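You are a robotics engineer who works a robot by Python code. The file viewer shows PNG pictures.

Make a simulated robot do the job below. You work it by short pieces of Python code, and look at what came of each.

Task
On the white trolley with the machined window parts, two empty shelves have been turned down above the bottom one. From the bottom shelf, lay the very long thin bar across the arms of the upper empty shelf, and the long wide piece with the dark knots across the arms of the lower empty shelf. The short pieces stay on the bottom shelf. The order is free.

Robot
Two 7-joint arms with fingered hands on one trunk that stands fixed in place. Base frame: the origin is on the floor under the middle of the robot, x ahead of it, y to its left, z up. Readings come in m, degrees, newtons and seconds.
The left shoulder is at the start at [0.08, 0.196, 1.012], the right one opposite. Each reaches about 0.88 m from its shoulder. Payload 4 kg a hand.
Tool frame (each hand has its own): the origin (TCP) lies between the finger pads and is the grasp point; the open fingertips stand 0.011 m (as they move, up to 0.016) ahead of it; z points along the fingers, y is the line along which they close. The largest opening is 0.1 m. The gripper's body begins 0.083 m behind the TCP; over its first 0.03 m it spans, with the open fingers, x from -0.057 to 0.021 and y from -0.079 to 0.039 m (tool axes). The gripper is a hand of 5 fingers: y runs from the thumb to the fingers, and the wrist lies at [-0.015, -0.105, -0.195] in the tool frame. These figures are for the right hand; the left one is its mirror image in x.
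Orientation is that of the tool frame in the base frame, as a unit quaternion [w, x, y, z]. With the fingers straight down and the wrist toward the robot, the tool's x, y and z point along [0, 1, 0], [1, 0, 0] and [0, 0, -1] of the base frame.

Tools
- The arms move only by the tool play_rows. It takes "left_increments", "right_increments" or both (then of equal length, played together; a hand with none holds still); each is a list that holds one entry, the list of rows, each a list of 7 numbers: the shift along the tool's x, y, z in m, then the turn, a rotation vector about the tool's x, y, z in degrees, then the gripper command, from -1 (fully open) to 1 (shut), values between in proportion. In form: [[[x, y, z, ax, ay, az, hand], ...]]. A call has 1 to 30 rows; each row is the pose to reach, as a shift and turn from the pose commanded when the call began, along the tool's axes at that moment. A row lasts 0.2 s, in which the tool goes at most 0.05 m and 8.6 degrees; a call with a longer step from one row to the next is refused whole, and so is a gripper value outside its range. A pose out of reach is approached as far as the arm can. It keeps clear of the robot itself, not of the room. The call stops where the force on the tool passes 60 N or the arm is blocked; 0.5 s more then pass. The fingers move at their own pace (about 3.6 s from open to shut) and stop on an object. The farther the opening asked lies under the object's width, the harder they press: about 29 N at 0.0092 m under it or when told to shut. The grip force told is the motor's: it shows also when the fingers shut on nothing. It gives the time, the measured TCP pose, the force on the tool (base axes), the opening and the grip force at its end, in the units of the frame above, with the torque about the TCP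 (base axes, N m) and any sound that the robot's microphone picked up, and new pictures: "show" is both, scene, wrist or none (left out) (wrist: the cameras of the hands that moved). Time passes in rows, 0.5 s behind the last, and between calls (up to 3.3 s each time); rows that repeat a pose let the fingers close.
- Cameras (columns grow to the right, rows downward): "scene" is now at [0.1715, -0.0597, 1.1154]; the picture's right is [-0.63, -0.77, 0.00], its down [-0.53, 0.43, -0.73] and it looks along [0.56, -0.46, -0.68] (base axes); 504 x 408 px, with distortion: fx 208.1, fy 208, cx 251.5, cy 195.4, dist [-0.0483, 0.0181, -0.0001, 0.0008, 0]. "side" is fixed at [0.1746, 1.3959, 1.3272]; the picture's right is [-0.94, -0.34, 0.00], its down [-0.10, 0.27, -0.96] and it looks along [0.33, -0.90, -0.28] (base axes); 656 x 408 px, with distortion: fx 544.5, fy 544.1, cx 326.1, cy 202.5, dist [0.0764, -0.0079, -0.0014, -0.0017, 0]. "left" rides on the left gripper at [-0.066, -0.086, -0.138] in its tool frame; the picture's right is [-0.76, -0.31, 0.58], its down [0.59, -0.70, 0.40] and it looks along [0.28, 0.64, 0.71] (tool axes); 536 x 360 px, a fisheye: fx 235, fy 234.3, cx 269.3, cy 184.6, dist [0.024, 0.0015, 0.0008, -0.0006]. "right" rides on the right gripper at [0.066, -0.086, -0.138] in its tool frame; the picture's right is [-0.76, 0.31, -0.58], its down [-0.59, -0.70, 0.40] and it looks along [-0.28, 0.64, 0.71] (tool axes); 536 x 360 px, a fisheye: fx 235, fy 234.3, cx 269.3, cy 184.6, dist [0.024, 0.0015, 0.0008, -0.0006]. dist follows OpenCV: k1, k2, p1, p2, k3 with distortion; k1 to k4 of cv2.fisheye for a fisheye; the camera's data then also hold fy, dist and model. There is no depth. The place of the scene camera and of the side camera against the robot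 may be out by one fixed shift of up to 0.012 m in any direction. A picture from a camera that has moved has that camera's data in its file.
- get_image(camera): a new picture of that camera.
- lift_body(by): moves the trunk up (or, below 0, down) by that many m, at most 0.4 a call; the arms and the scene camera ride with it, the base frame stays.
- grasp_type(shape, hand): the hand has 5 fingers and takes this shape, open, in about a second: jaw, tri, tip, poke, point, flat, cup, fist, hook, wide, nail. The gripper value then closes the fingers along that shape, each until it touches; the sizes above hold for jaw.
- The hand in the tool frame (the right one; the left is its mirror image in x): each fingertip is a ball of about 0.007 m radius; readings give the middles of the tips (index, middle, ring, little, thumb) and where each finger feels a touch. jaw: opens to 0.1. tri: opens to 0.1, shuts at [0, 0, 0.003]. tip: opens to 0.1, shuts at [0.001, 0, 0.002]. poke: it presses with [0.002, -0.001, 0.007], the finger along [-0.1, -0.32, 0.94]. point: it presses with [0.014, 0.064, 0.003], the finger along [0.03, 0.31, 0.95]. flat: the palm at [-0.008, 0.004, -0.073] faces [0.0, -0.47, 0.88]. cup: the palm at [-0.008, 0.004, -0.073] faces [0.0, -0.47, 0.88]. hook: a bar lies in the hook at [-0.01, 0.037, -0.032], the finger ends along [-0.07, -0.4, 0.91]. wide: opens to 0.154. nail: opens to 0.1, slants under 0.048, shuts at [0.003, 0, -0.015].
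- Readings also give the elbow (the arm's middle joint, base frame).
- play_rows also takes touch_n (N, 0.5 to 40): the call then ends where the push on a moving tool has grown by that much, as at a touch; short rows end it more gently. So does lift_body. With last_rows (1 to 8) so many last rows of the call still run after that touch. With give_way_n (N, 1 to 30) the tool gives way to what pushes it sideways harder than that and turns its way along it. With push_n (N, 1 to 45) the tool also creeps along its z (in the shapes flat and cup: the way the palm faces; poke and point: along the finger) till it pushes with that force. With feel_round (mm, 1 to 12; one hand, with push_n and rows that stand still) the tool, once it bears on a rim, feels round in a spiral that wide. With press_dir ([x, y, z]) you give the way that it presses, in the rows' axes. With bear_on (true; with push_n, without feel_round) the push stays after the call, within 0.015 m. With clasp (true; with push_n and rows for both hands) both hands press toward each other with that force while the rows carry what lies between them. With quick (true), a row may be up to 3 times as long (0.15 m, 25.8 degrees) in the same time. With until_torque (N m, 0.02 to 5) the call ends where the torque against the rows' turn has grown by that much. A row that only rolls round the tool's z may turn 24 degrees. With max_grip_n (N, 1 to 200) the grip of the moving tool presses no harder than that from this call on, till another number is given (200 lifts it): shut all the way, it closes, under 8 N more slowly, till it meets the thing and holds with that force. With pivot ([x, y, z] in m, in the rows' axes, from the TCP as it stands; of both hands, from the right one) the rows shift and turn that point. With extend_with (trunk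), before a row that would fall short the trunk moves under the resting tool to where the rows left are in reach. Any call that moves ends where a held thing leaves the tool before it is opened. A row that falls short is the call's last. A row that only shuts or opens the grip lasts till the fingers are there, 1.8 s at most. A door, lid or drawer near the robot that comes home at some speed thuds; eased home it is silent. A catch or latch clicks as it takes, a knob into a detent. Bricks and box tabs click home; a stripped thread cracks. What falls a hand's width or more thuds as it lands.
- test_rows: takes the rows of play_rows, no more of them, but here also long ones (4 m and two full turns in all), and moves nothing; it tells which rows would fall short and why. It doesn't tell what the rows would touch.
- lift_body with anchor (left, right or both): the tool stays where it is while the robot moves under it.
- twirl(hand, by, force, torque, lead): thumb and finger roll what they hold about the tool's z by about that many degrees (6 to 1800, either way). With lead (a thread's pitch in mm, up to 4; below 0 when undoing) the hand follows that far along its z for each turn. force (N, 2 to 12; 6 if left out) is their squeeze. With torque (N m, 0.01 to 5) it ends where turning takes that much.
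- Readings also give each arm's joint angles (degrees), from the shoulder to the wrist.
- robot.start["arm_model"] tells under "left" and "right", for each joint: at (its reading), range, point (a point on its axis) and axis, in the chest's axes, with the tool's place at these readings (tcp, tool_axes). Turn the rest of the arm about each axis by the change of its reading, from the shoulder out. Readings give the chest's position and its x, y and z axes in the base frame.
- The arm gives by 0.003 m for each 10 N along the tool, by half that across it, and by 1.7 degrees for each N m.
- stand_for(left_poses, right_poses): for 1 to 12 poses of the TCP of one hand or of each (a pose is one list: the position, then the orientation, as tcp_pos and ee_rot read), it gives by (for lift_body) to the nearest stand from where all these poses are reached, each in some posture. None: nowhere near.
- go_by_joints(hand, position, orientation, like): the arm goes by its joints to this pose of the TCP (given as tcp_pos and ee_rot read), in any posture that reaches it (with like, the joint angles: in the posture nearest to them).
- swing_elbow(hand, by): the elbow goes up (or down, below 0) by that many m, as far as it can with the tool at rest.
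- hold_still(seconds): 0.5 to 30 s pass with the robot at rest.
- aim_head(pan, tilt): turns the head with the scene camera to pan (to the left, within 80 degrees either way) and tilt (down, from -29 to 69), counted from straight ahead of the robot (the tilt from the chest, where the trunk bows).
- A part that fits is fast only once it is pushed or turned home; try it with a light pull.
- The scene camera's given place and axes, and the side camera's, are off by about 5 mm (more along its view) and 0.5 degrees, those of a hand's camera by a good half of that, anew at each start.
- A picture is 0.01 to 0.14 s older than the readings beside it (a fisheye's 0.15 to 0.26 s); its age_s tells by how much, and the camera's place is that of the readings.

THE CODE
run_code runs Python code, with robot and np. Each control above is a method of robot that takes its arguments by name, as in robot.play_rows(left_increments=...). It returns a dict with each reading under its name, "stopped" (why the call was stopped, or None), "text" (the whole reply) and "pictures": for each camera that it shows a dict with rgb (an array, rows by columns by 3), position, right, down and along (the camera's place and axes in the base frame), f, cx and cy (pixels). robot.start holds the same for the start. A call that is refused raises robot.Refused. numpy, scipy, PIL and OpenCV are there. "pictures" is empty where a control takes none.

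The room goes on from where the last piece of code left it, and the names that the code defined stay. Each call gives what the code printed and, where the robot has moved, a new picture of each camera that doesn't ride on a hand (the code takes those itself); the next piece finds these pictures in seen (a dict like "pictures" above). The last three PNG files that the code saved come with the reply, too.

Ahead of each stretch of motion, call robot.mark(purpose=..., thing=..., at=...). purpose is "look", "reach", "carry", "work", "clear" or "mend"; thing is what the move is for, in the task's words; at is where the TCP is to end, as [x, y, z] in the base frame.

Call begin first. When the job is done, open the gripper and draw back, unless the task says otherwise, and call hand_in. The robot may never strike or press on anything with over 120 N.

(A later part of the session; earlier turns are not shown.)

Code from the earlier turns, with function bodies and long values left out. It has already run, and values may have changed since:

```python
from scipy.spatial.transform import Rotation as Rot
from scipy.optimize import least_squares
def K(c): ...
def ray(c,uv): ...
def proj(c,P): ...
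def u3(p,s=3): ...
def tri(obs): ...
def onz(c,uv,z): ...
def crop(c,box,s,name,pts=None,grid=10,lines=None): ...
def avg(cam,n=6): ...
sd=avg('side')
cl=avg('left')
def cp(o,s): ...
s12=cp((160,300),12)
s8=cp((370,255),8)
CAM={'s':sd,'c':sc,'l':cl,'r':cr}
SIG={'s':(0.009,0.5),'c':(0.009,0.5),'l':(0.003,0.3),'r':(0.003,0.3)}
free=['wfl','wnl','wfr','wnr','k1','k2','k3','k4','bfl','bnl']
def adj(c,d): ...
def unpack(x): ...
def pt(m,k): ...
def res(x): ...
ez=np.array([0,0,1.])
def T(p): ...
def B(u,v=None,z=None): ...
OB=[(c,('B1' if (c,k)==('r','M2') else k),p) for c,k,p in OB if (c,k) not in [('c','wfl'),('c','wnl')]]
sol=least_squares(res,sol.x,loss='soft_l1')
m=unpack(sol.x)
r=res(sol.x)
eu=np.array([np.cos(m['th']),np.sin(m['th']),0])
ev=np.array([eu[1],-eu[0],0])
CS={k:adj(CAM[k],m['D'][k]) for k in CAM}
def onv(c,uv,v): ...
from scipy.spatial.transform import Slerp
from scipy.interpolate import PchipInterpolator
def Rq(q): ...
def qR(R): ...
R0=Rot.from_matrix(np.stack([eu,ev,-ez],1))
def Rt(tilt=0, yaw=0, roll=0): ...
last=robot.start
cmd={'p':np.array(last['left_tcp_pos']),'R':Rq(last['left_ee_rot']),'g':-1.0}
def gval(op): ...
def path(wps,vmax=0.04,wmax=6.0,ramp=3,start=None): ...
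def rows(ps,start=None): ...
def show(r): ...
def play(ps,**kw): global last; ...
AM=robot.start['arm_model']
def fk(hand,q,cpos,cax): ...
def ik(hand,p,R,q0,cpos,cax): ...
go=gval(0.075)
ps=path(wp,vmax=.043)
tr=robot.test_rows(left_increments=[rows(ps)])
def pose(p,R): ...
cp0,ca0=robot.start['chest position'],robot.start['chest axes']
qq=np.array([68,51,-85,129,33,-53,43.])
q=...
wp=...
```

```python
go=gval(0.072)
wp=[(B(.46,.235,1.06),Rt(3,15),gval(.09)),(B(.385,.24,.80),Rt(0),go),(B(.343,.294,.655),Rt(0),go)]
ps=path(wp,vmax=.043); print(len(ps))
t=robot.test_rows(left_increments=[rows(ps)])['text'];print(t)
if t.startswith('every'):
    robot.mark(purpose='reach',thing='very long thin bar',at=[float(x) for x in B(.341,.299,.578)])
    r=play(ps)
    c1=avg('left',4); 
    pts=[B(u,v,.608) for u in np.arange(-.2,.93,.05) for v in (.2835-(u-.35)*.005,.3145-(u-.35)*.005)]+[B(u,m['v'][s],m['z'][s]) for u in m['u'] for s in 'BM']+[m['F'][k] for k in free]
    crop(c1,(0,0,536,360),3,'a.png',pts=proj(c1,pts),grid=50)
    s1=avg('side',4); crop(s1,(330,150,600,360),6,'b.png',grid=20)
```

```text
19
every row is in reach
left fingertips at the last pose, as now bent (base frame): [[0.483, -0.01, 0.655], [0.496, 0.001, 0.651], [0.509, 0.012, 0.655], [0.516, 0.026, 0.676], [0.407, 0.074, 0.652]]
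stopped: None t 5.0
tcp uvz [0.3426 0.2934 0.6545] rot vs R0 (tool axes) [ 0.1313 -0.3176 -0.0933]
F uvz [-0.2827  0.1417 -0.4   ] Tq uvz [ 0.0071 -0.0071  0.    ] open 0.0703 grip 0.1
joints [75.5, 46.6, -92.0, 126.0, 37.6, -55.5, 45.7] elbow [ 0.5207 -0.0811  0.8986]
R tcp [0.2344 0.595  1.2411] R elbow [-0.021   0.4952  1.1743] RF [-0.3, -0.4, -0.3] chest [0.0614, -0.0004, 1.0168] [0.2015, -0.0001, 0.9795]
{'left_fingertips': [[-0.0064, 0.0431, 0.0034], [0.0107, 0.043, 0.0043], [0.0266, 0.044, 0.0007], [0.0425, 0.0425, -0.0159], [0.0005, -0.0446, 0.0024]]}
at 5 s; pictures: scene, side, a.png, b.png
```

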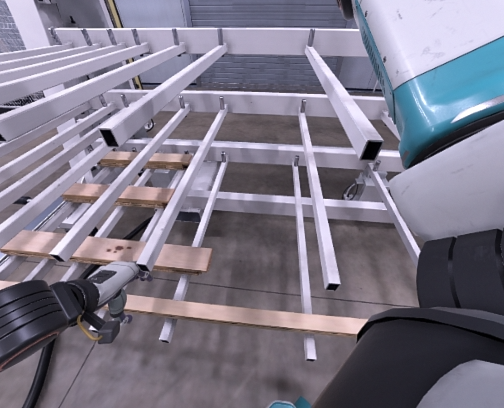

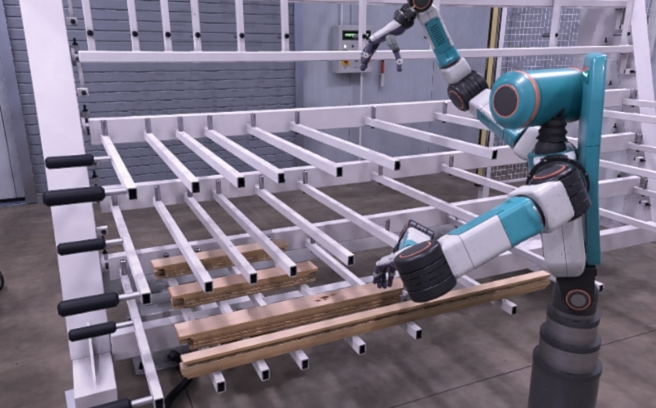

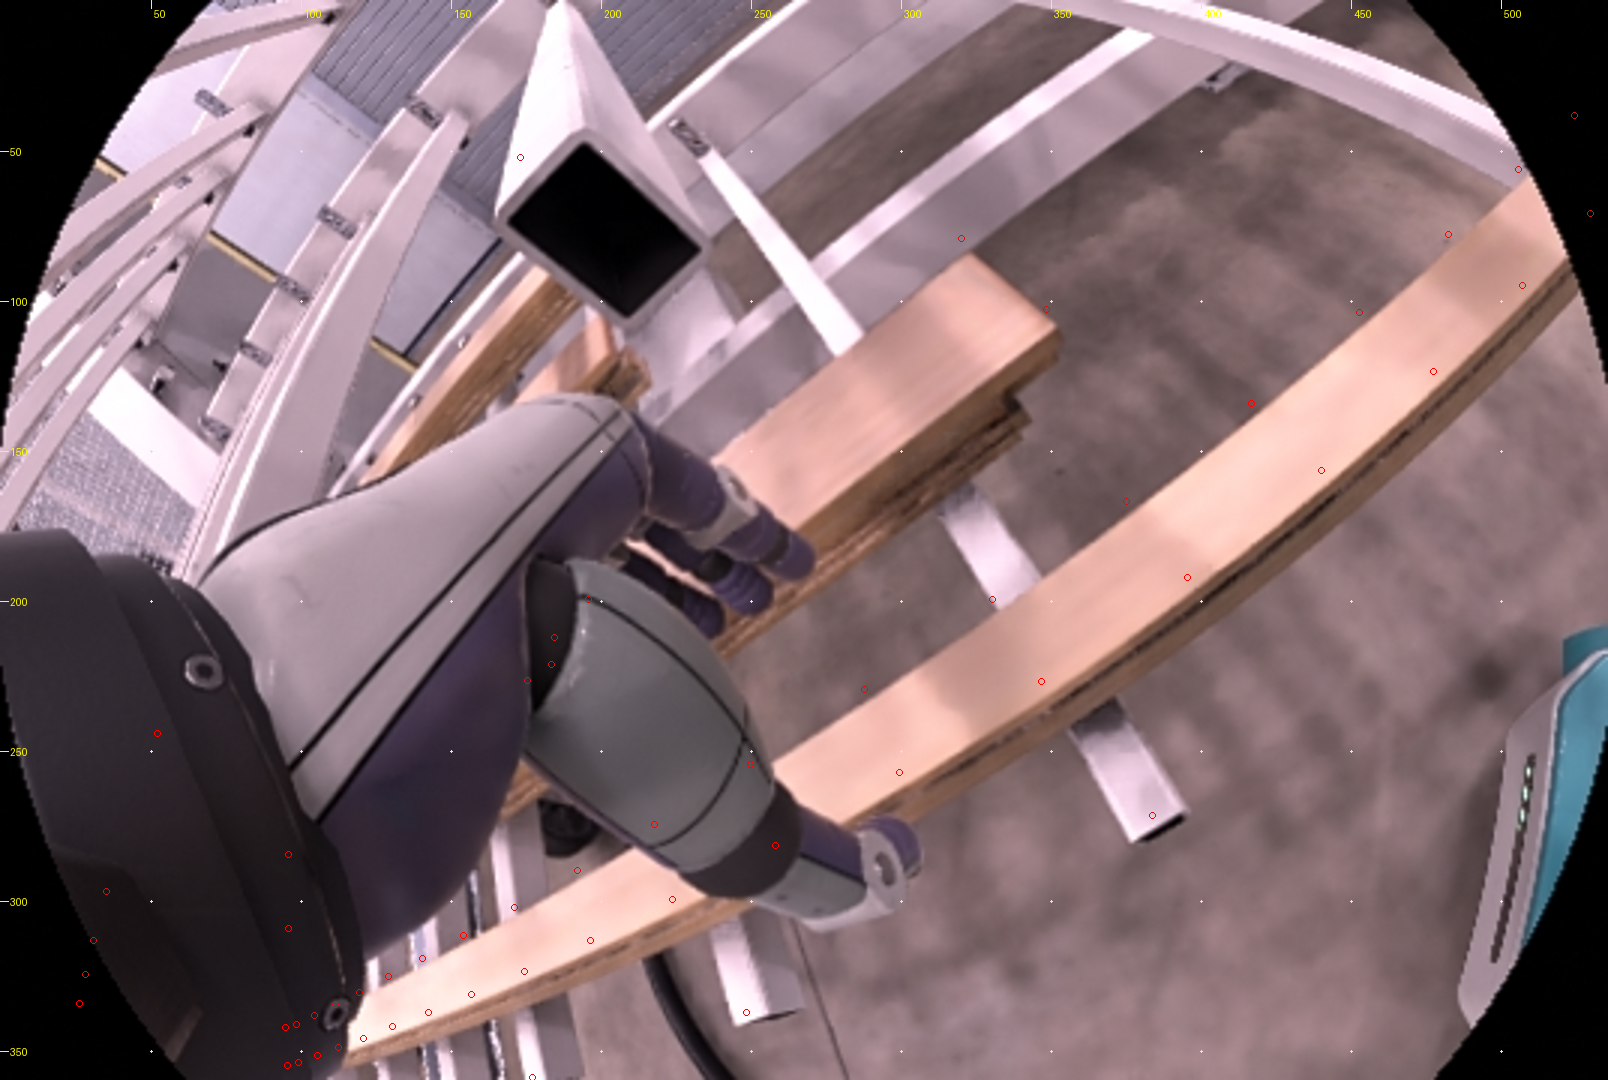

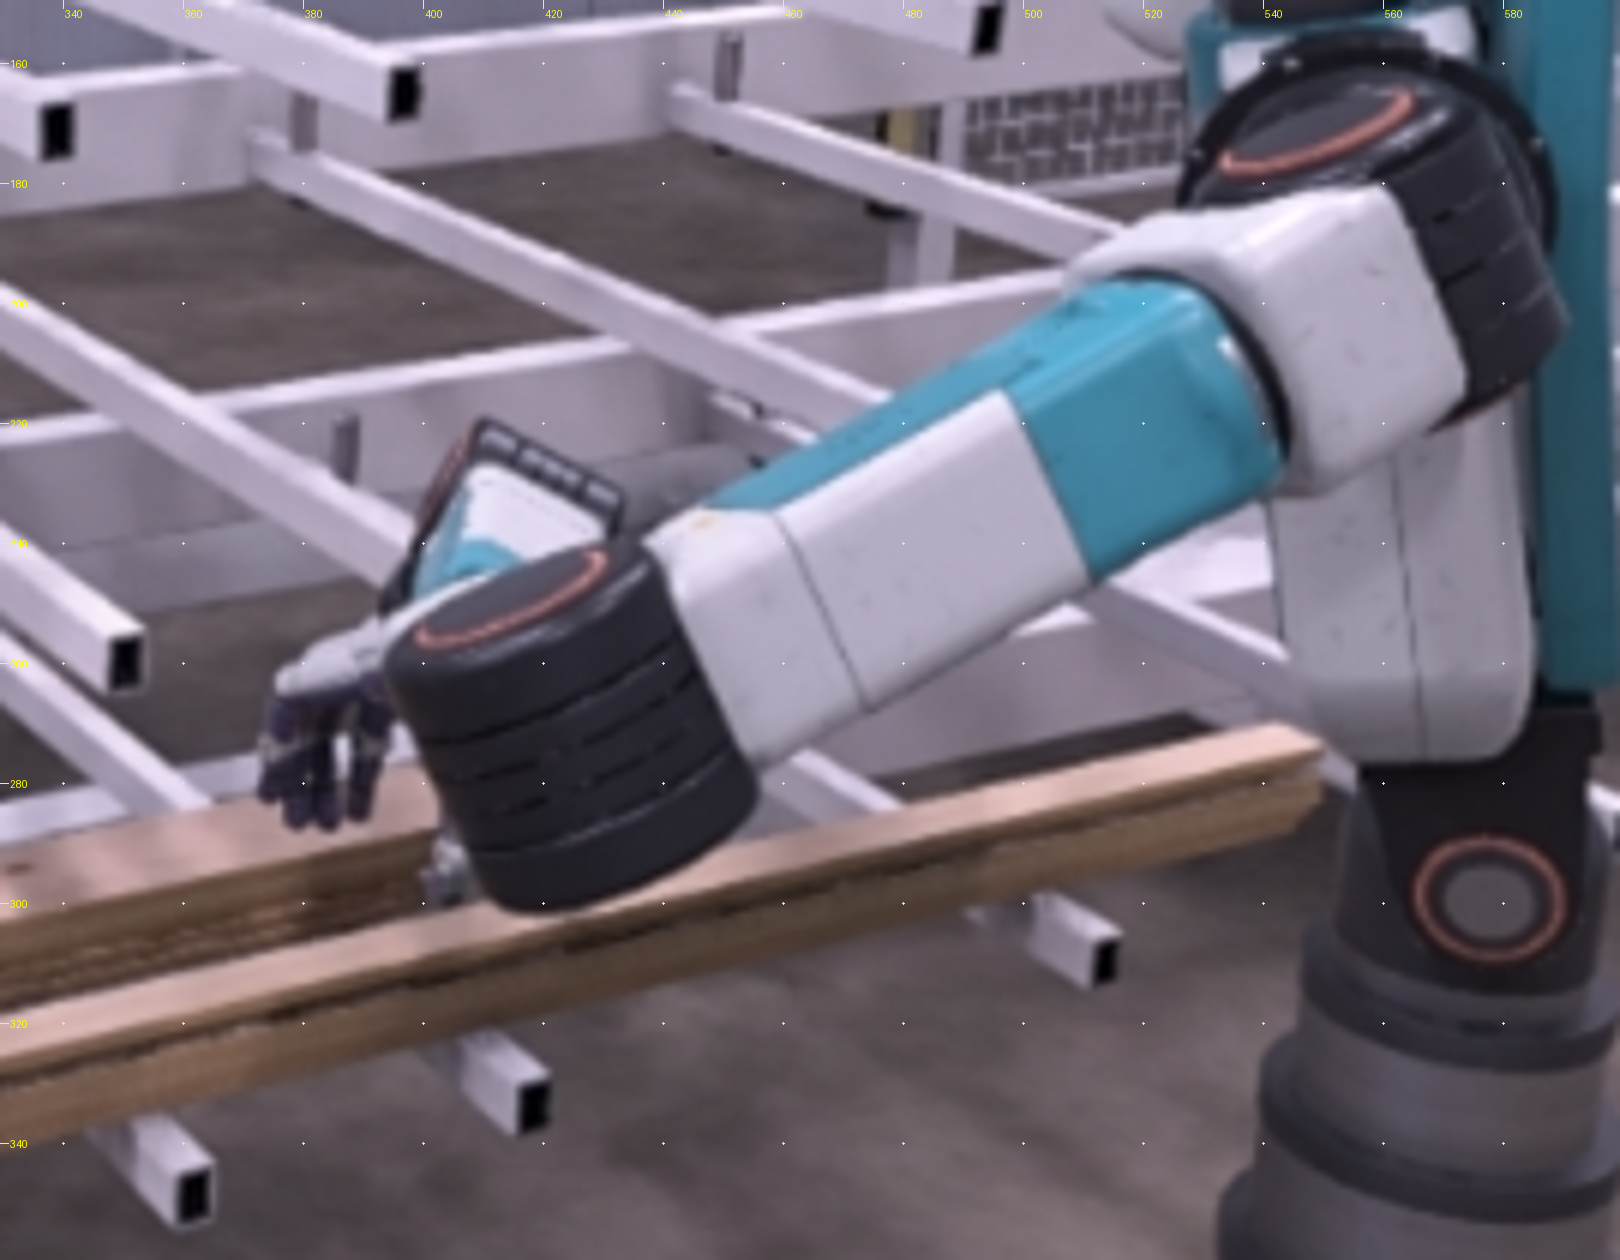

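```python
r1=last
for k,p in dict(M6=(538,174),B6=(1157,826),B5=(755,1020),wfr=(972,253),wnr=(1057,323),M6c=(604,231)).items(): OB.append(('l1',k,u3(p)))
s6=cp((330,150),6)
OB.append(('s','U7c',s6(986,29)))
tipsW=Rq(r1['left_ee_rot']).apply(r1['left_fingertips'])+r1['left_tcp_pos']
KN=[('s',tipsW[0],s6(361,809)),('s',tipsW[1],s6(327,819)),('s',tipsW[2],s6(298,817)),('s',tipsW[4],s6(447,893))]
VIEWS={'l1':c1}
def cams(m):
    cs={k:adj(CAM[k],m['D'][k]) for k in CAM}
    for k,c in VIEWS.items(): cs[k]=adjl(c,m)
    return cs
def adjl(c,m):
    A=np.stack([cl['right'],cl['down'],cl['along']],1); Bm=np.stack([c['right'],c['down'],c['along']],1); M=Bm@A.T; d=m['D']['l']
    return adj(c,np.r_[M@d[:3],M@d[3:]])
def res(x):
    m=unpack(x); cs=cams(m); r=[]
    for c,k,p in OB: r+=list((proj(cs[c],pt(m,k))[0]-p)/(0.4 if c in CAM else 0.8))
    for c,P,p in KN: r+=list((proj(cs[c],P)[0]-p)/0.7)
    for k in CAM: r+=list(m['D'][k][:3]/SIG[k][0])+list(m['D'][k][3:]/SIG[k][1])
    return np.array(r)
sol=least_squares(res,sol.x,loss='soft_l1'); m=unpack(sol.x); r=res(sol.x)
print('rms',np.sqrt(np.mean(r[:-24]**2)),r[-46:])
print(np.degrees(m['th']),{k:m[k] for k in('u','v','z','h','pv','pz','D')})
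for k in free: print(k,T(m['F'][k]))
for k in ['B5','B6','M4','M5','M6','U5','U6','U2','U7','M2','M7']: print(k,T(pt(m,k)))
CS=cams(m); zb=np.mean([m['F'][k][2] for k in free]); print(zb)
for p in [s8(1386,123),s8(1444,152)]: print('bar right',T(onz(CS['s'],p,zb)))
for p in [(1000,609),(1045,695),(800,750),(850,822),(1400,298),(1450,370)]: print('bar edge',T(onz(CS['l1'],u3(p),zb)))
crop(c1,(220,150,420,320),8,'a.png',pts=proj(CS['l1'],tipsW))
sc1=avg('scene',4)
crop(sc1,(0,240,200,380),8,'b.png',pts=proj(adj(sc1,m['D']['c']),tipsW))
```

```text
rms 0.6517464521031807 [ 0.5709  0.4518  0.6789  0.078  -0.7939  0.1232 -0.2921 -0.2368 -0.1186  0.448  -0.3519 -0.6085 -0.1583 -0.5122 -0.4964  0.6457  0.2551  0.2988  0.0452
  0.4254  0.2286 -1.0292 -1.449   0.8493  0.1382  0.4148  0.3369  0.005  -1.4169  0.9498  0.5867  0.5142  0.488   0.3446  0.0256 -0.057  -0.1939 -0.4953
 -0.3196 -0.0433  0.5815 -0.3686 -0.8982  0.4804 -0.085  -0.8116]
44.9366422658848 {'u': array([ 0.9957,  0.8563,  0.7461,  0.6414,  0.4766,  0.2966, -0.0471, -0.4127]), 'v': {'B': np.float64(0.2396967461699463), 'M': np.float64(0.3121886927265084), 'U': np.float64(0.3847302073209506)}, 'z': {'B': np.float64(0.5491228618161096), 'M': np.float64(0.7756666365052935), 'U': np.float64(1.0017044392308352)}, 'h': np.float64(0.012906563425188923), 'pv': np.float64(0.7390191721463895), 'pz': np.float64(0.05015320395785469), 'D': {'s': array([-0.013 ,  0.0076,  0.0012,  0.2074,  0.1684,  0.0025]), 'c': array([-0.0128,  0.0085,  0.0053,  0.2571,  0.244 ,  0.1723]), 'l': array([ 0.0001, -0.0002, -0.0006, -0.1486, -0.0959, -0.013 ]), 'r': array([ 0.0017, -0.0011, -0.0027,  0.1441, -0.0255, -0.2435])}}
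wfl [0.92   0.4649 0.6014]
wnl [0.9202 0.3959 0.6003]
wfr [0.2234 0.4643 0.6009]
wnr [0.223  0.3965 0.6014]
k1 [0.5229 0.4247 0.6   ]
k2 [0.5015 0.4219 0.6002]
k3 [0.4965 0.4356 0.5999]
k4 [0.4674 0.44   0.6001]
bfl [0.9327 0.3096 0.6013]
bnl [0.9323 0.2766 0.6017]
B5 [0.4766 0.2397 0.5491]
B6 [0.2966 0.2397 0.5491]
M4 [0.6414 0.3122 0.7757]
M5 [0.4766 0.3122 0.7757]
M6 [0.2966 0.3122 0.7757]
U5 [0.4766 0.3847 1.0017]
U6 [0.2966 0.3847 1.0017]
U2 [0.8563 0.3847 1.0017]
U7 [-0.0471  0.3847  1.0017]
M2 [0.8563 0.3122 0.7757]
M7 [-0.0471  0.3122  0.7757]
0.6007151670864528
bar right [-0.2341  0.3178  0.6007]
bar right [-0.2331  0.2872  0.6007]
bar edge [0.2997 0.3146 0.6007]
bar edge [0.3012 0.2826 0.6007]
bar edge [0.3823 0.3123 0.6007]
bar edge [0.3741 0.2804 0.6007]
bar edge [0.1295 0.3142 0.6007]
bar edge [0.1401 0.2842 0.6007]
at 5 s; pictures: a.png, b.png
```

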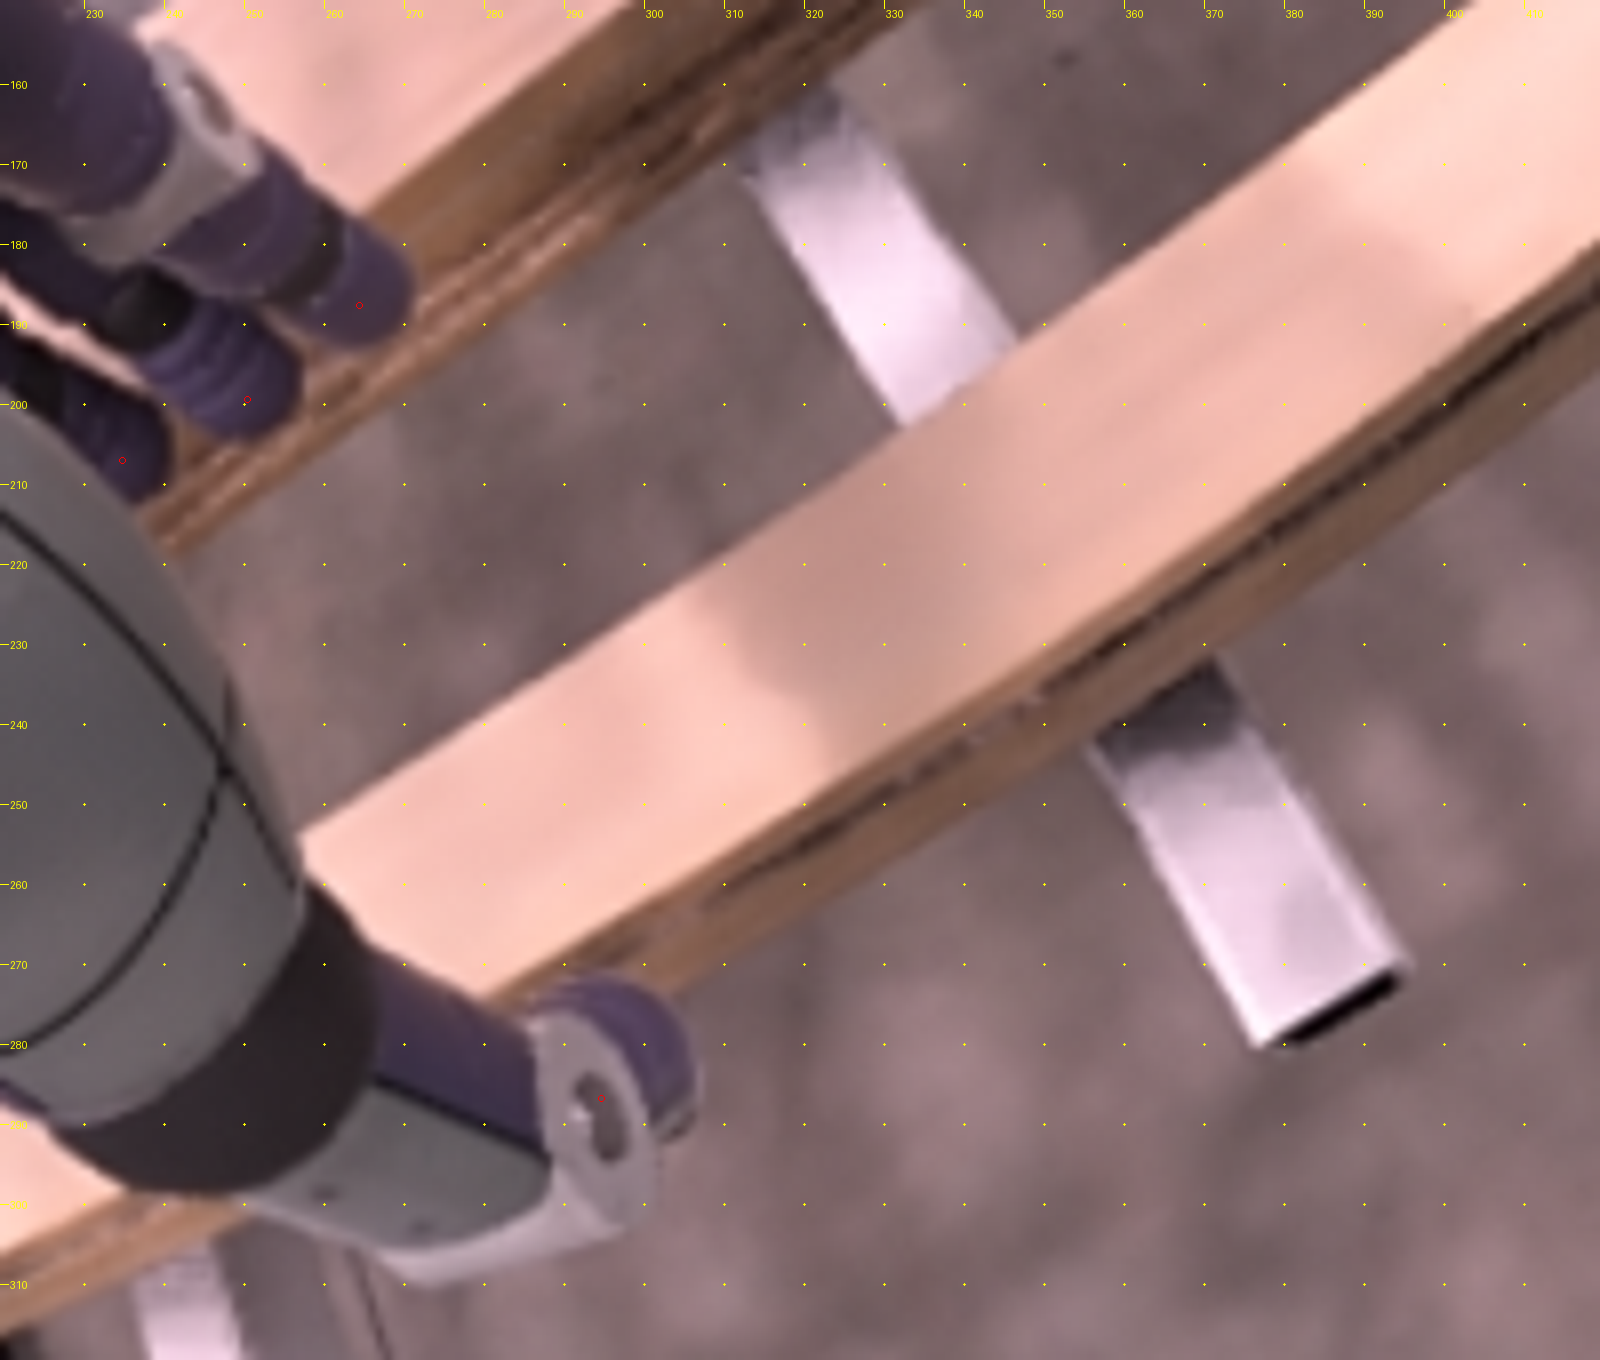

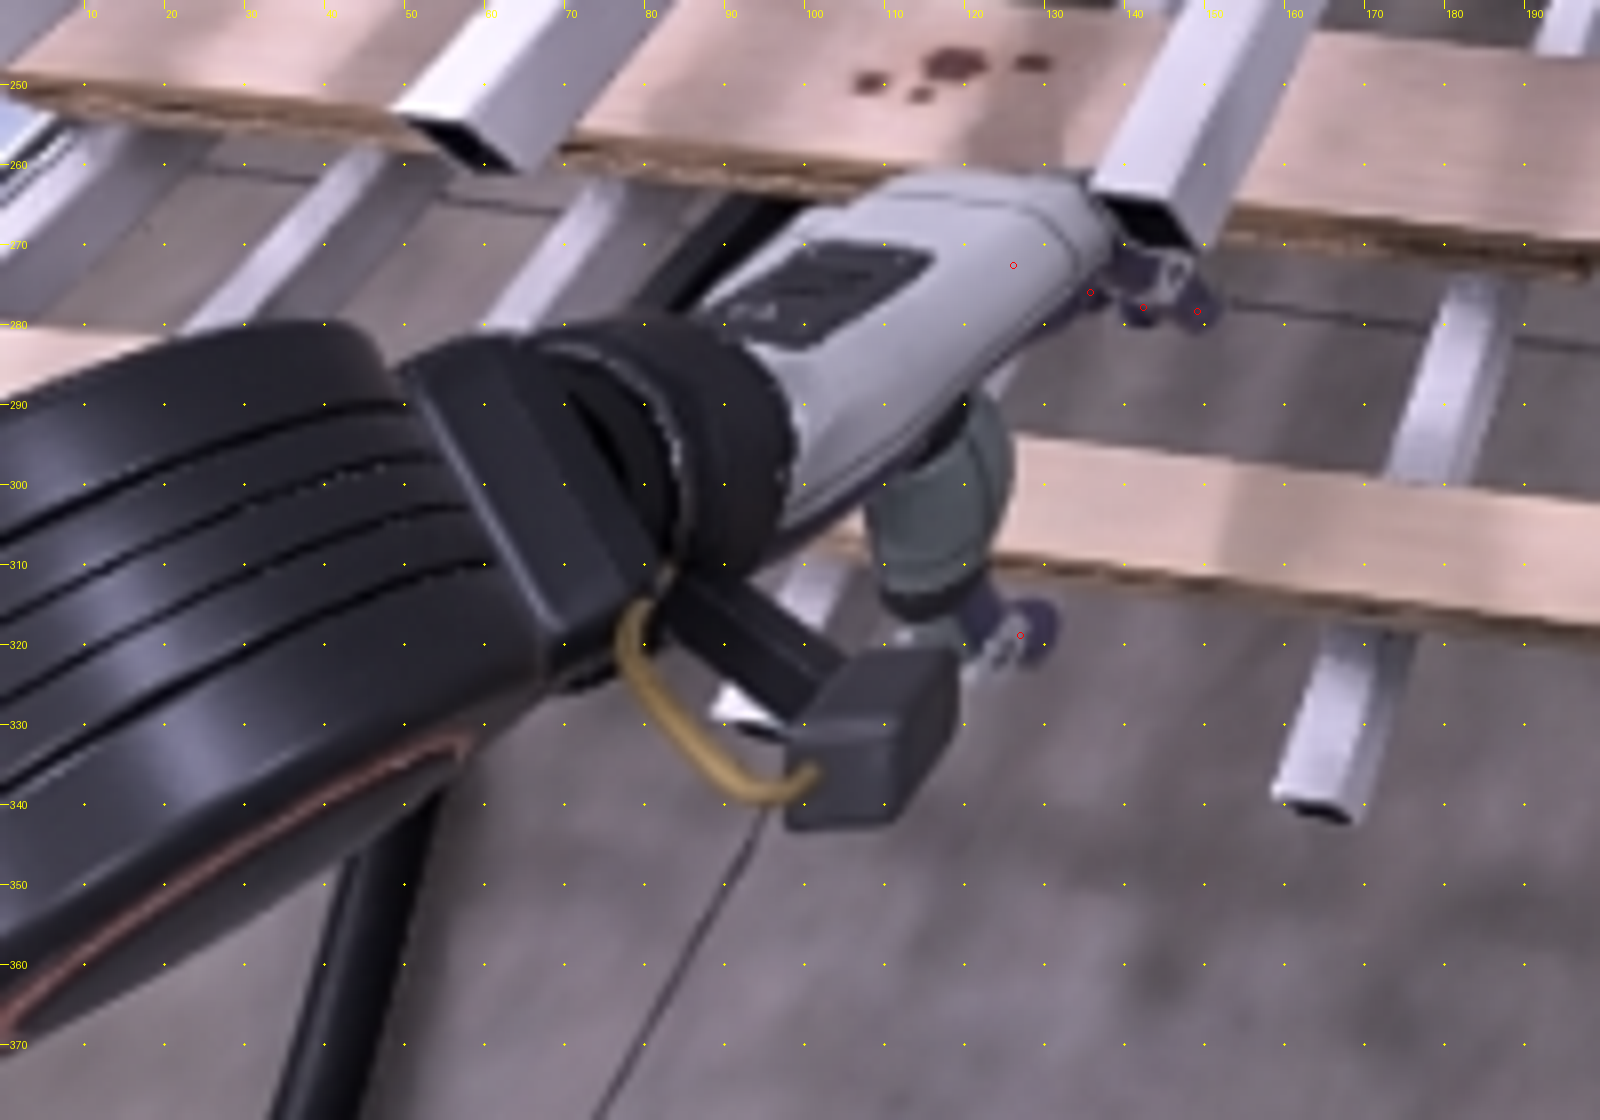

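```python
Rb=Rt(0,0.45); pb=B(.3455,.2977,.572)
robot.mark(purpose='reach',thing='very long thin bar',at=[float(x) for x in pb])
ps=path([(pb,Rb,gval(.056))],vmax=.025,ramp=2)
ps+=[(pb,Rb,1.0)]*2
r=play(ps); print(r['text'])
def barpts(uc,vc,ztop,yaw=.45,L=1.166,w=.032,n=25):
    return [B(uc+s,vc+dv-s*np.radians(yaw),ztop) for s in np.linspace(-L/2,L/2,n) for dv in (-w/2,w/2)]
c2=avg('left',3); s2=avg('side',3)
crop(c2,(0,0,536,360),3,'a.png',pts=proj(adjl(c2,m),barpts(.3495,.2975,.601)),grid=50)
crop(s2,(160,220,600,408),4,'b.png',pts=proj(CS['s'],barpts(.3495,.2975,.601)),grid=20)
```

```text
stopped: None t 9.8
tcp uvz [0.3422 0.2959 0.5723] rot vs R0 (tool axes) [ 0.1935 -0.168   0.0126]
F uvz [ 1.6229 -3.0424  1.8   ] Tq uvz [ 0.0141 -0.     -0.13  ] open 0.0235 grip 28.7
joints [67.7, 43.4, -95.2, 116.2, 28.2, -47.6, 46.1] elbow [ 0.5046 -0.0743  0.8587]
R tcp [0.234  0.5944 1.2416] R elbow [-0.0223  0.4969  1.1673] RF [0.9, 0.8, -0.6] chest [0.0616, -0.0008, 1.0159] [0.2021, 0.0001, 0.9794]
{'left_fingertips': [[-0.0072, 0.02, 0.0038], [0.0108, 0.0204, 0.0025], [0.0263, 0.0202, -0.0002], [0.042, 0.0225, -0.0107], [-0.0009, -0.0195, 0.0025]], 'left_touch': [[-0.0074, 0.0157, 0.0045], [0.0112, 0.0145, 0.0027], [0.0271, 0.0145, 0.0001], [0.0443, 0.0155, -0.029], [-0.0007, -0.0161, 0.0018]]}
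t: 9.8
left_tcp_pos: [0.4512, 0.0322, 0.5723]
left_ee_rot: [-0.001, 0.924, 0.382, -0.002]
left_force: [-1.0, 3.3, 1.8]
left_mean force: [-0.24, 1.29, 0.21]
left_torque: [0.01, 0.01, -0.13]
left_opening: 0.0235
left_grip_force: 28.7
left_shape: jaw
left_fingertips: [[-0.0072, 0.02, 0.0038], [0.0108, 0.0204, 0.0025], [0.0263, 0.0202, -0.0002], [0.042, 0.0225, -0.0107], [-0.0009, -0.0195, 0.0025]]
left_touch: [[-0.0074, 0.0157, 0.0045], [0.0112, 0.0145, 0.0027], [0.0271, 0.0145, 0.0001], [0.0443, 0.0155, -0.029], [-0.0007, -0.0161, 0.0018]]
left_joint angles: [67.7, 43.4, -95.2, 116.2, 28.2, -47.6, 46.1]
left_elbow: [0.3048, 0.409, 0.8587]
right_tcp_pos: [0.5855, -0.2555, 1.2416]
right_ee_rot: [-0.001, 0.707, 0.707, 0.0]
right_force: [0.9, 0.8, -0.6]
right_mean force: [-0.16, 0.01, -0.27]
right_torque: [0.0, -0.01, 0.01]
right_opening: 0.1
right_grip_force: 0.0
right_shape: jaw
right_fingertips: [[0.006, 0.0555, -0.001], [-0.0111, 0.057, 0.0048], [-0.0275, 0.057, 0.0003], [-0.0432, 0.0524, -0.0212], [-0.0001, -0.0576, 0.0025]]
right_joint angles: [130.2, 33.4, -53.3, 65.0, 68.4, -115.3, 24.5]
right_elbow: [0.3352, -0.3675, 1.1673]
left joints allow a turn about the tool's z of: [30.0, -130.0]
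trunk travel left (down, up): [-0.212, 0.534]
chest position: [0.0616, -0.0008, 1.0159]
chest axes: [[0.9794, 0.0, -0.2021], [-0.0001, 1.0, -0.0001], [0.2021, 0.0001, 0.9794]]
head pan, tilt: [-39.4, 43.1]
at 10 s; pictures: scene, side, a.png, b.png
```

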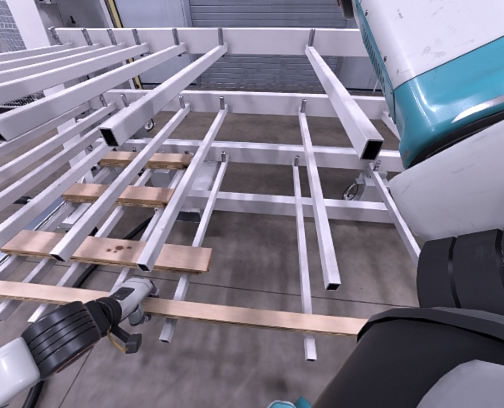

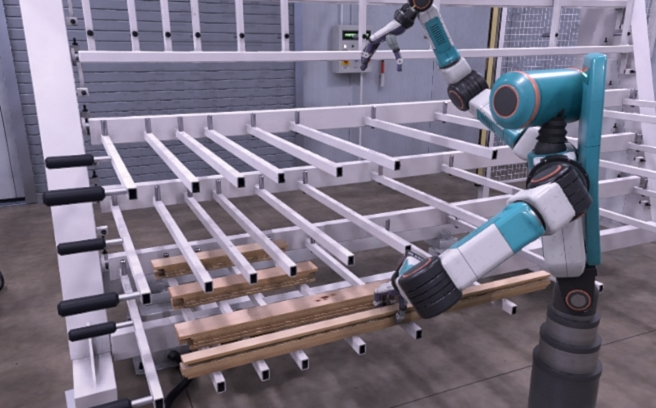

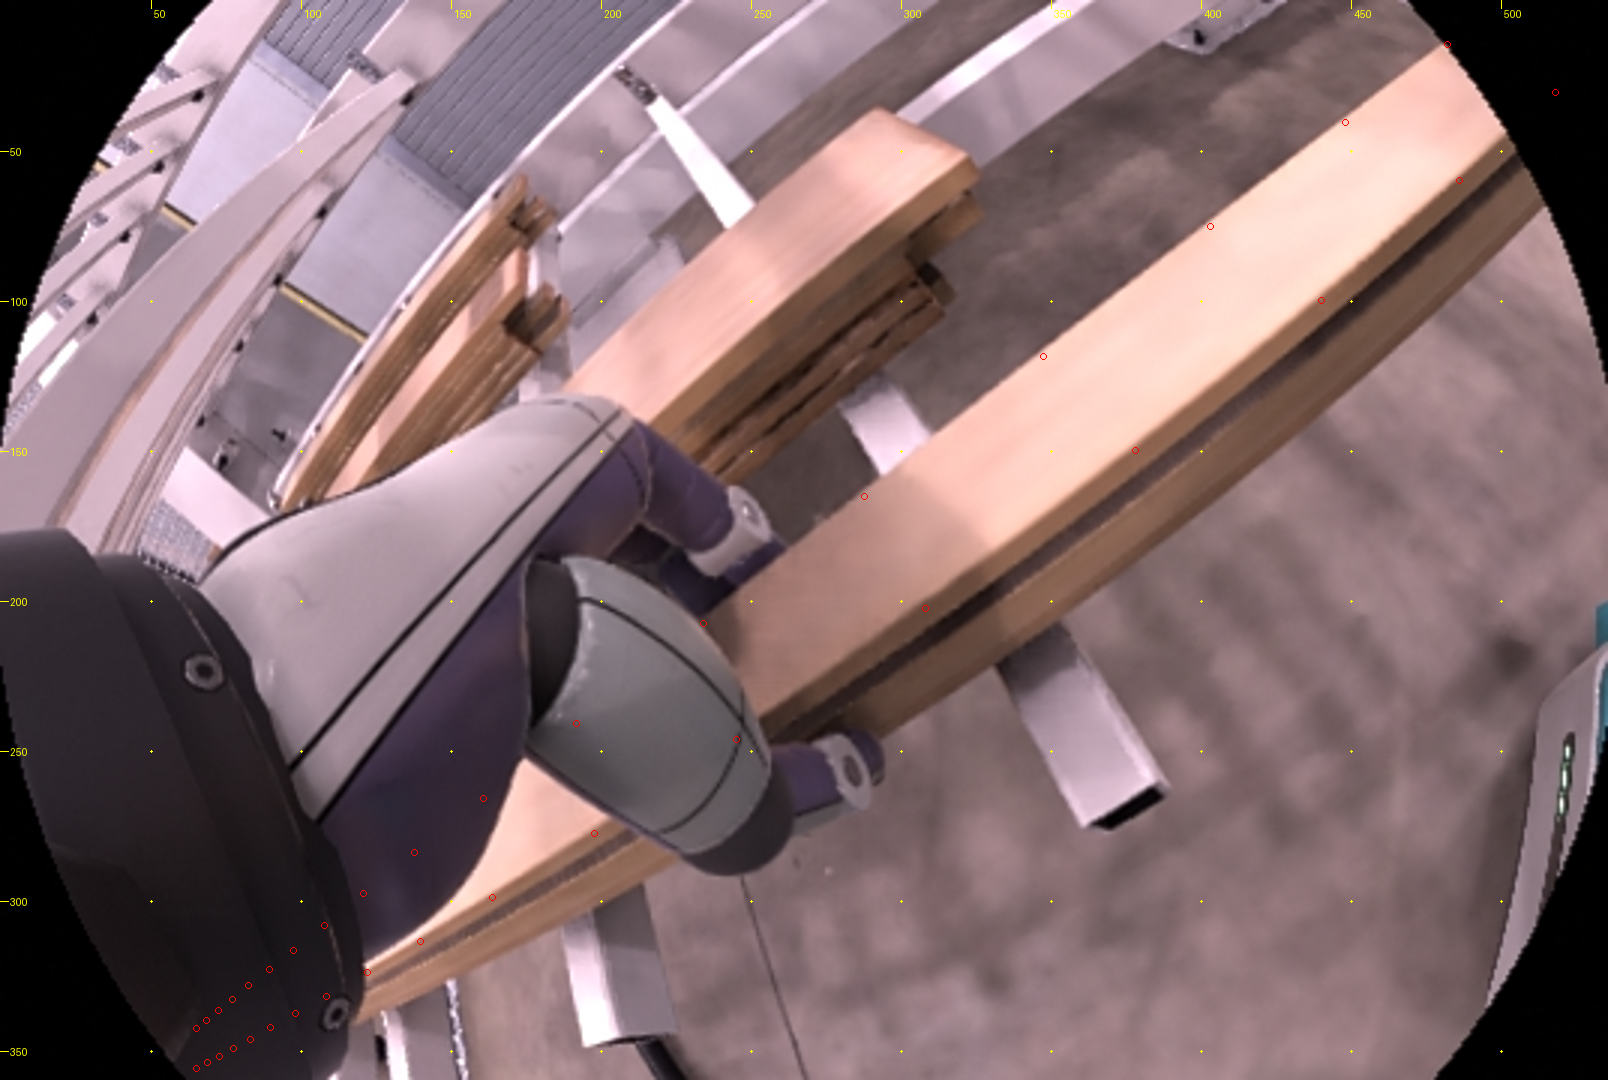

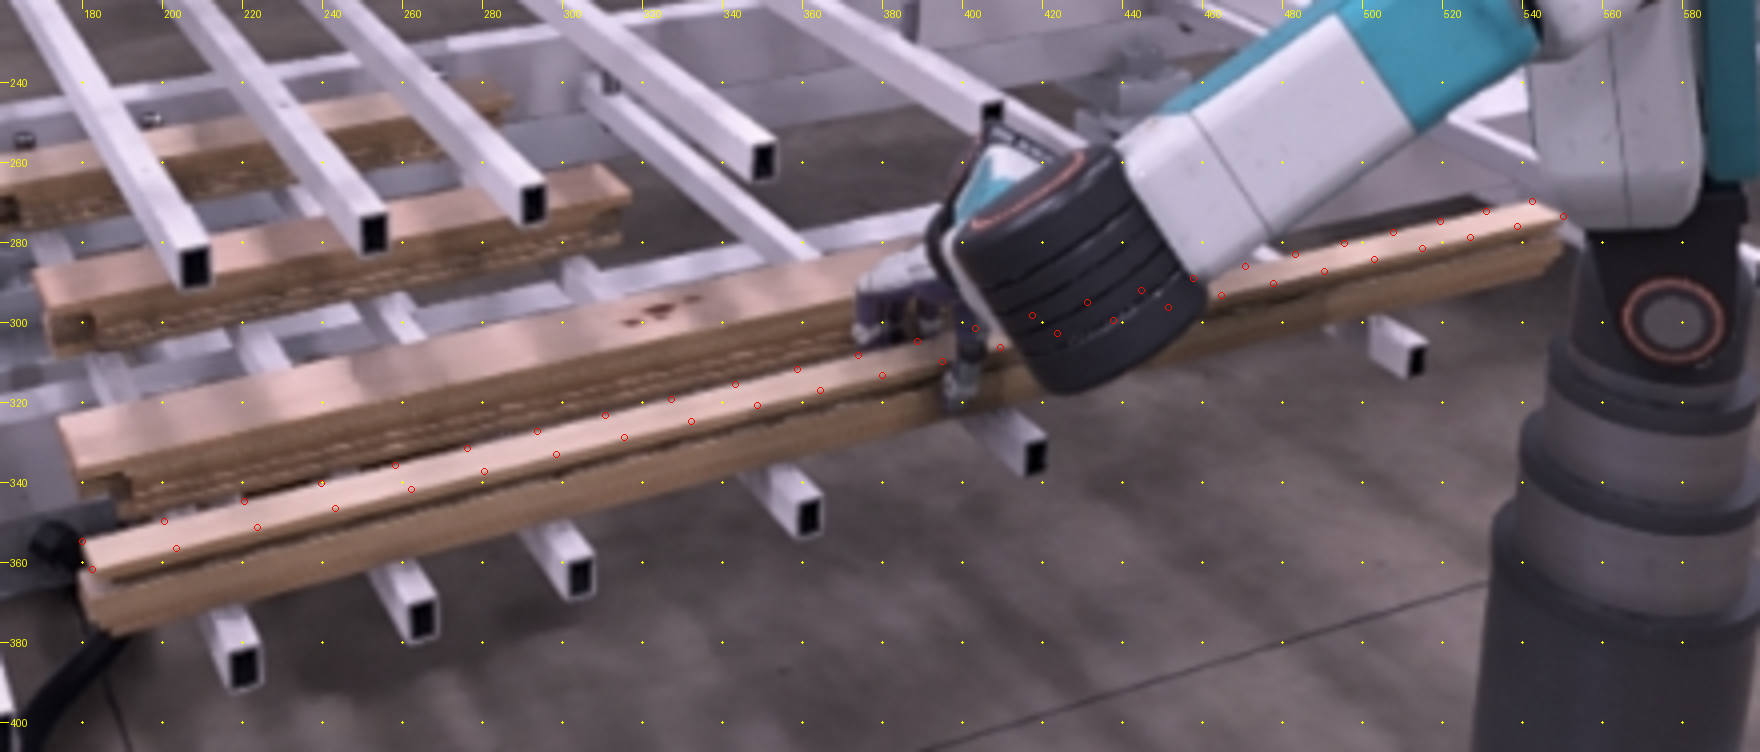

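```python
robot.mark(purpose='carry',thing='very long thin bar',at=[float(x) for x in B(.375,.50,1.025)])
ps=path([(B(.3455,.292,.60),Rb,1),(B(.3455,.262,.645),Rb,1)],vmax=.015,ramp=3)
r=play(ps)
def heldbar(r):
    t=T(r['left_tcp_pos']); return barpts(t[0]+.007,t[1]+.001,t[2]+.029)
s2=avg('side',3); sc2=avg('scene',3)
crop(s2,(140,180,620,408),4,'a.png',pts=proj(CS['s'],heldbar(r)),grid=20)
crop(sc2,(0,200,504,408),4,'b.png',pts=proj(adj(sc2,m['D']['c']),heldbar(r)),grid=20)
```

```text
stopped: None t 12.1
tcp uvz [0.3447 0.2614 0.6455] rot vs R0 (tool axes) [ 0.1934 -0.168  -0.0933]
F uvz [ 0.0703 -0.3536 -8.6   ] Tq uvz [-0.     -0.0283 -0.08  ] open 0.0229 grip 28.8
joints [73.3, 51.8, -92.9, 129.8, 34.8, -53.8, 45.6] elbow [ 0.5188 -0.1158  0.8997]
R tcp [0.2342 0.5946 1.2416] R elbow [-0.02    0.4932  1.173 ] RF [-0.4, 0.0, -0.3] chest [0.0618, -0.0008, 1.0161] [0.2022, 0.0001, 0.9793]
{'left_fingertips': [[-0.0055, 0.0209, 0.0036], [0.0104, 0.0196, 0.0043], [0.027, 0.0193, -0.0005], [0.0422, 0.0252, -0.0111], [-0.0008, -0.0184, 0.0023]], 'left_touch': [[-0.0065, 0.0168, 0.0044], [0.0112, 0.016, 0.0043], [0.0269, 0.0156, 0.0001], None, [-0.0015, -0.0148, 0.002]]}
at 12 s; pictures: scene, side, a.png
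```

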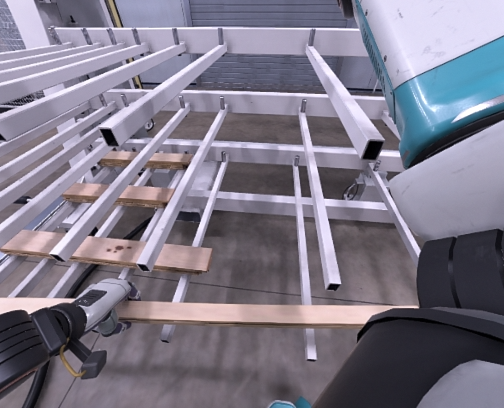

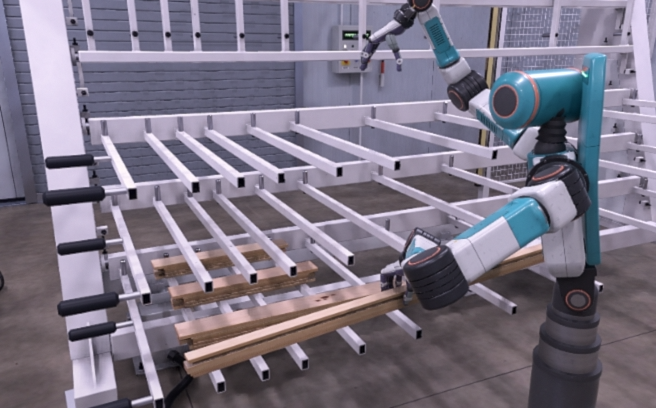

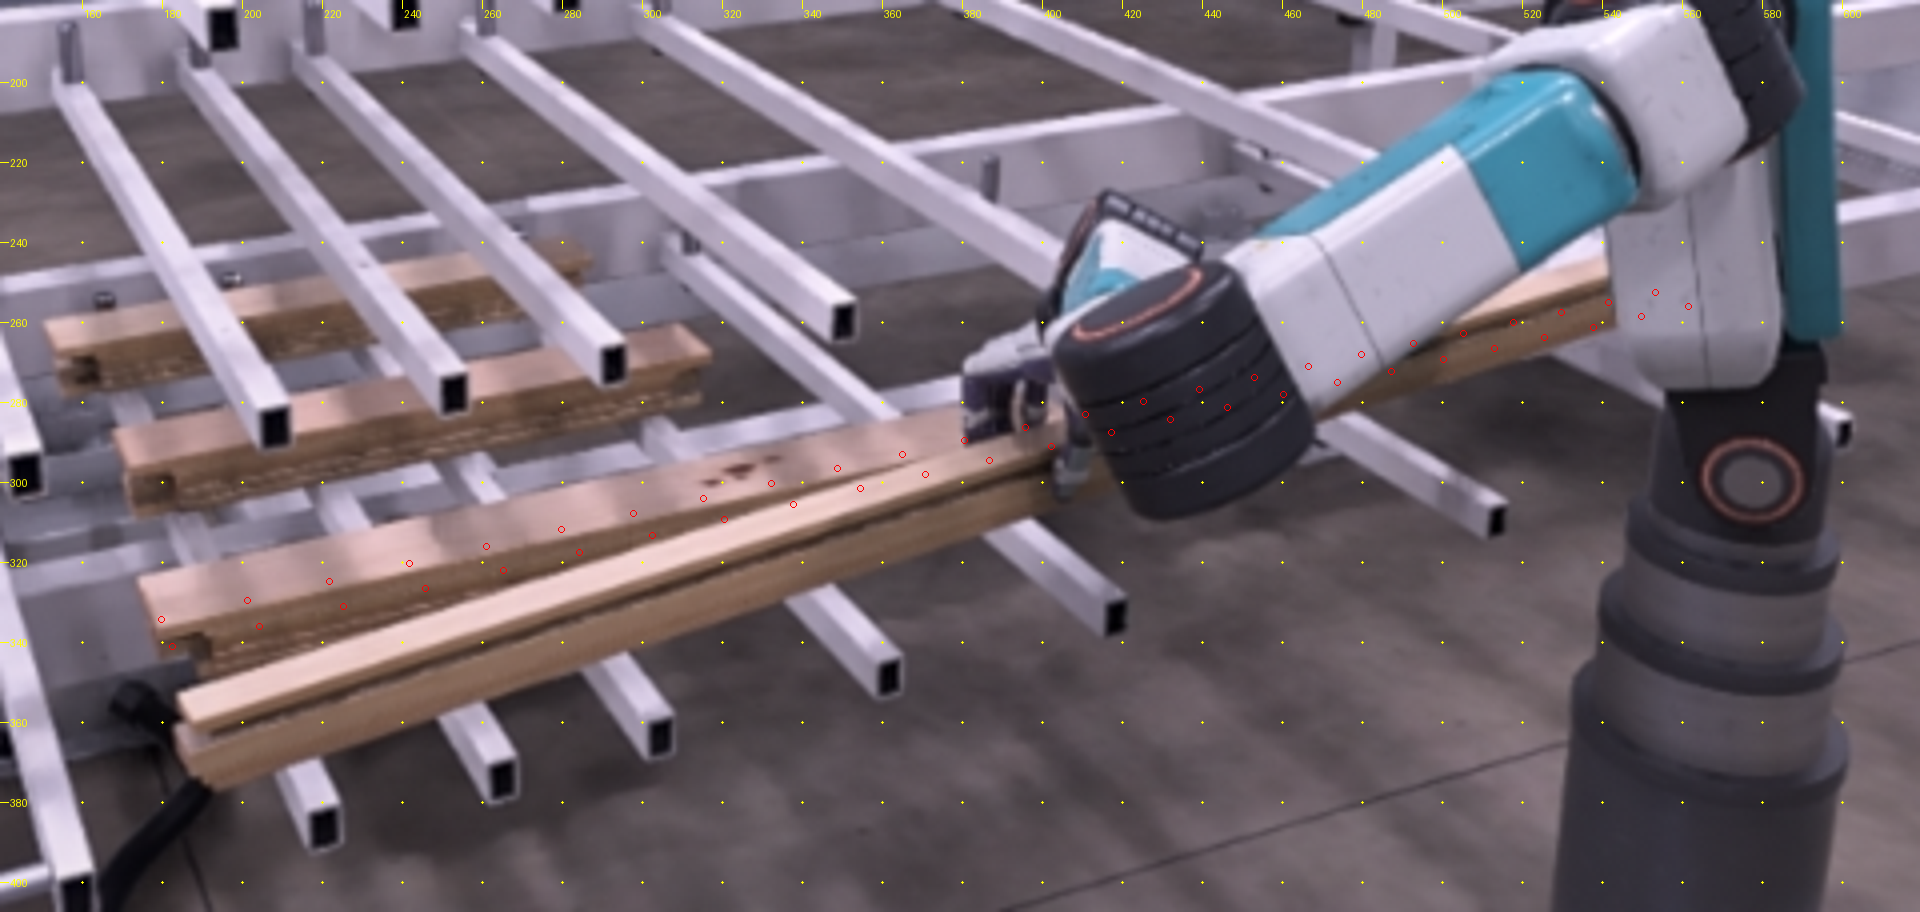

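```python
print(last['text'][:400])
c2=avg('left',3); cr2=avg('right',3)
crop(c2,(0,0,536,360),3,'a.png',pts=proj(adjl(c2,m),heldbar(last)),grid=50)
crop(sc2,(0,240,480,380),4,'b2.png',pts=proj(adj(sc2,m['D']['c']),heldbar(last)),grid=20)
crop(s2,(160,300,280,408),12,'c.png')
```

```text
t: 12.1
left_tcp_pos: [0.4286, 0.0584, 0.6455]
left_ee_rot: [-0.001, 0.924, 0.383, -0.002]
left_force: [-0.2, 0.3, -8.6]
left_torque: [-0.02, 0.02, -0.08]
left_opening: 0.0229
left_grip_force: 28.8
left_shape: jaw
left_fingertips: [[-0.0055, 0.0209, 0.0036], [0.0104, 0.0196, 0.0043], [0.027, 0.0193, -0.0005], [0.0422, 0.0252, -0.0111], [-0.0008, -0.0184, 0.0023]]
left_touch: [[-0.0065, 0.0168, 0.0
at 12 s; pictures: a.png, b2.png, c.png
```

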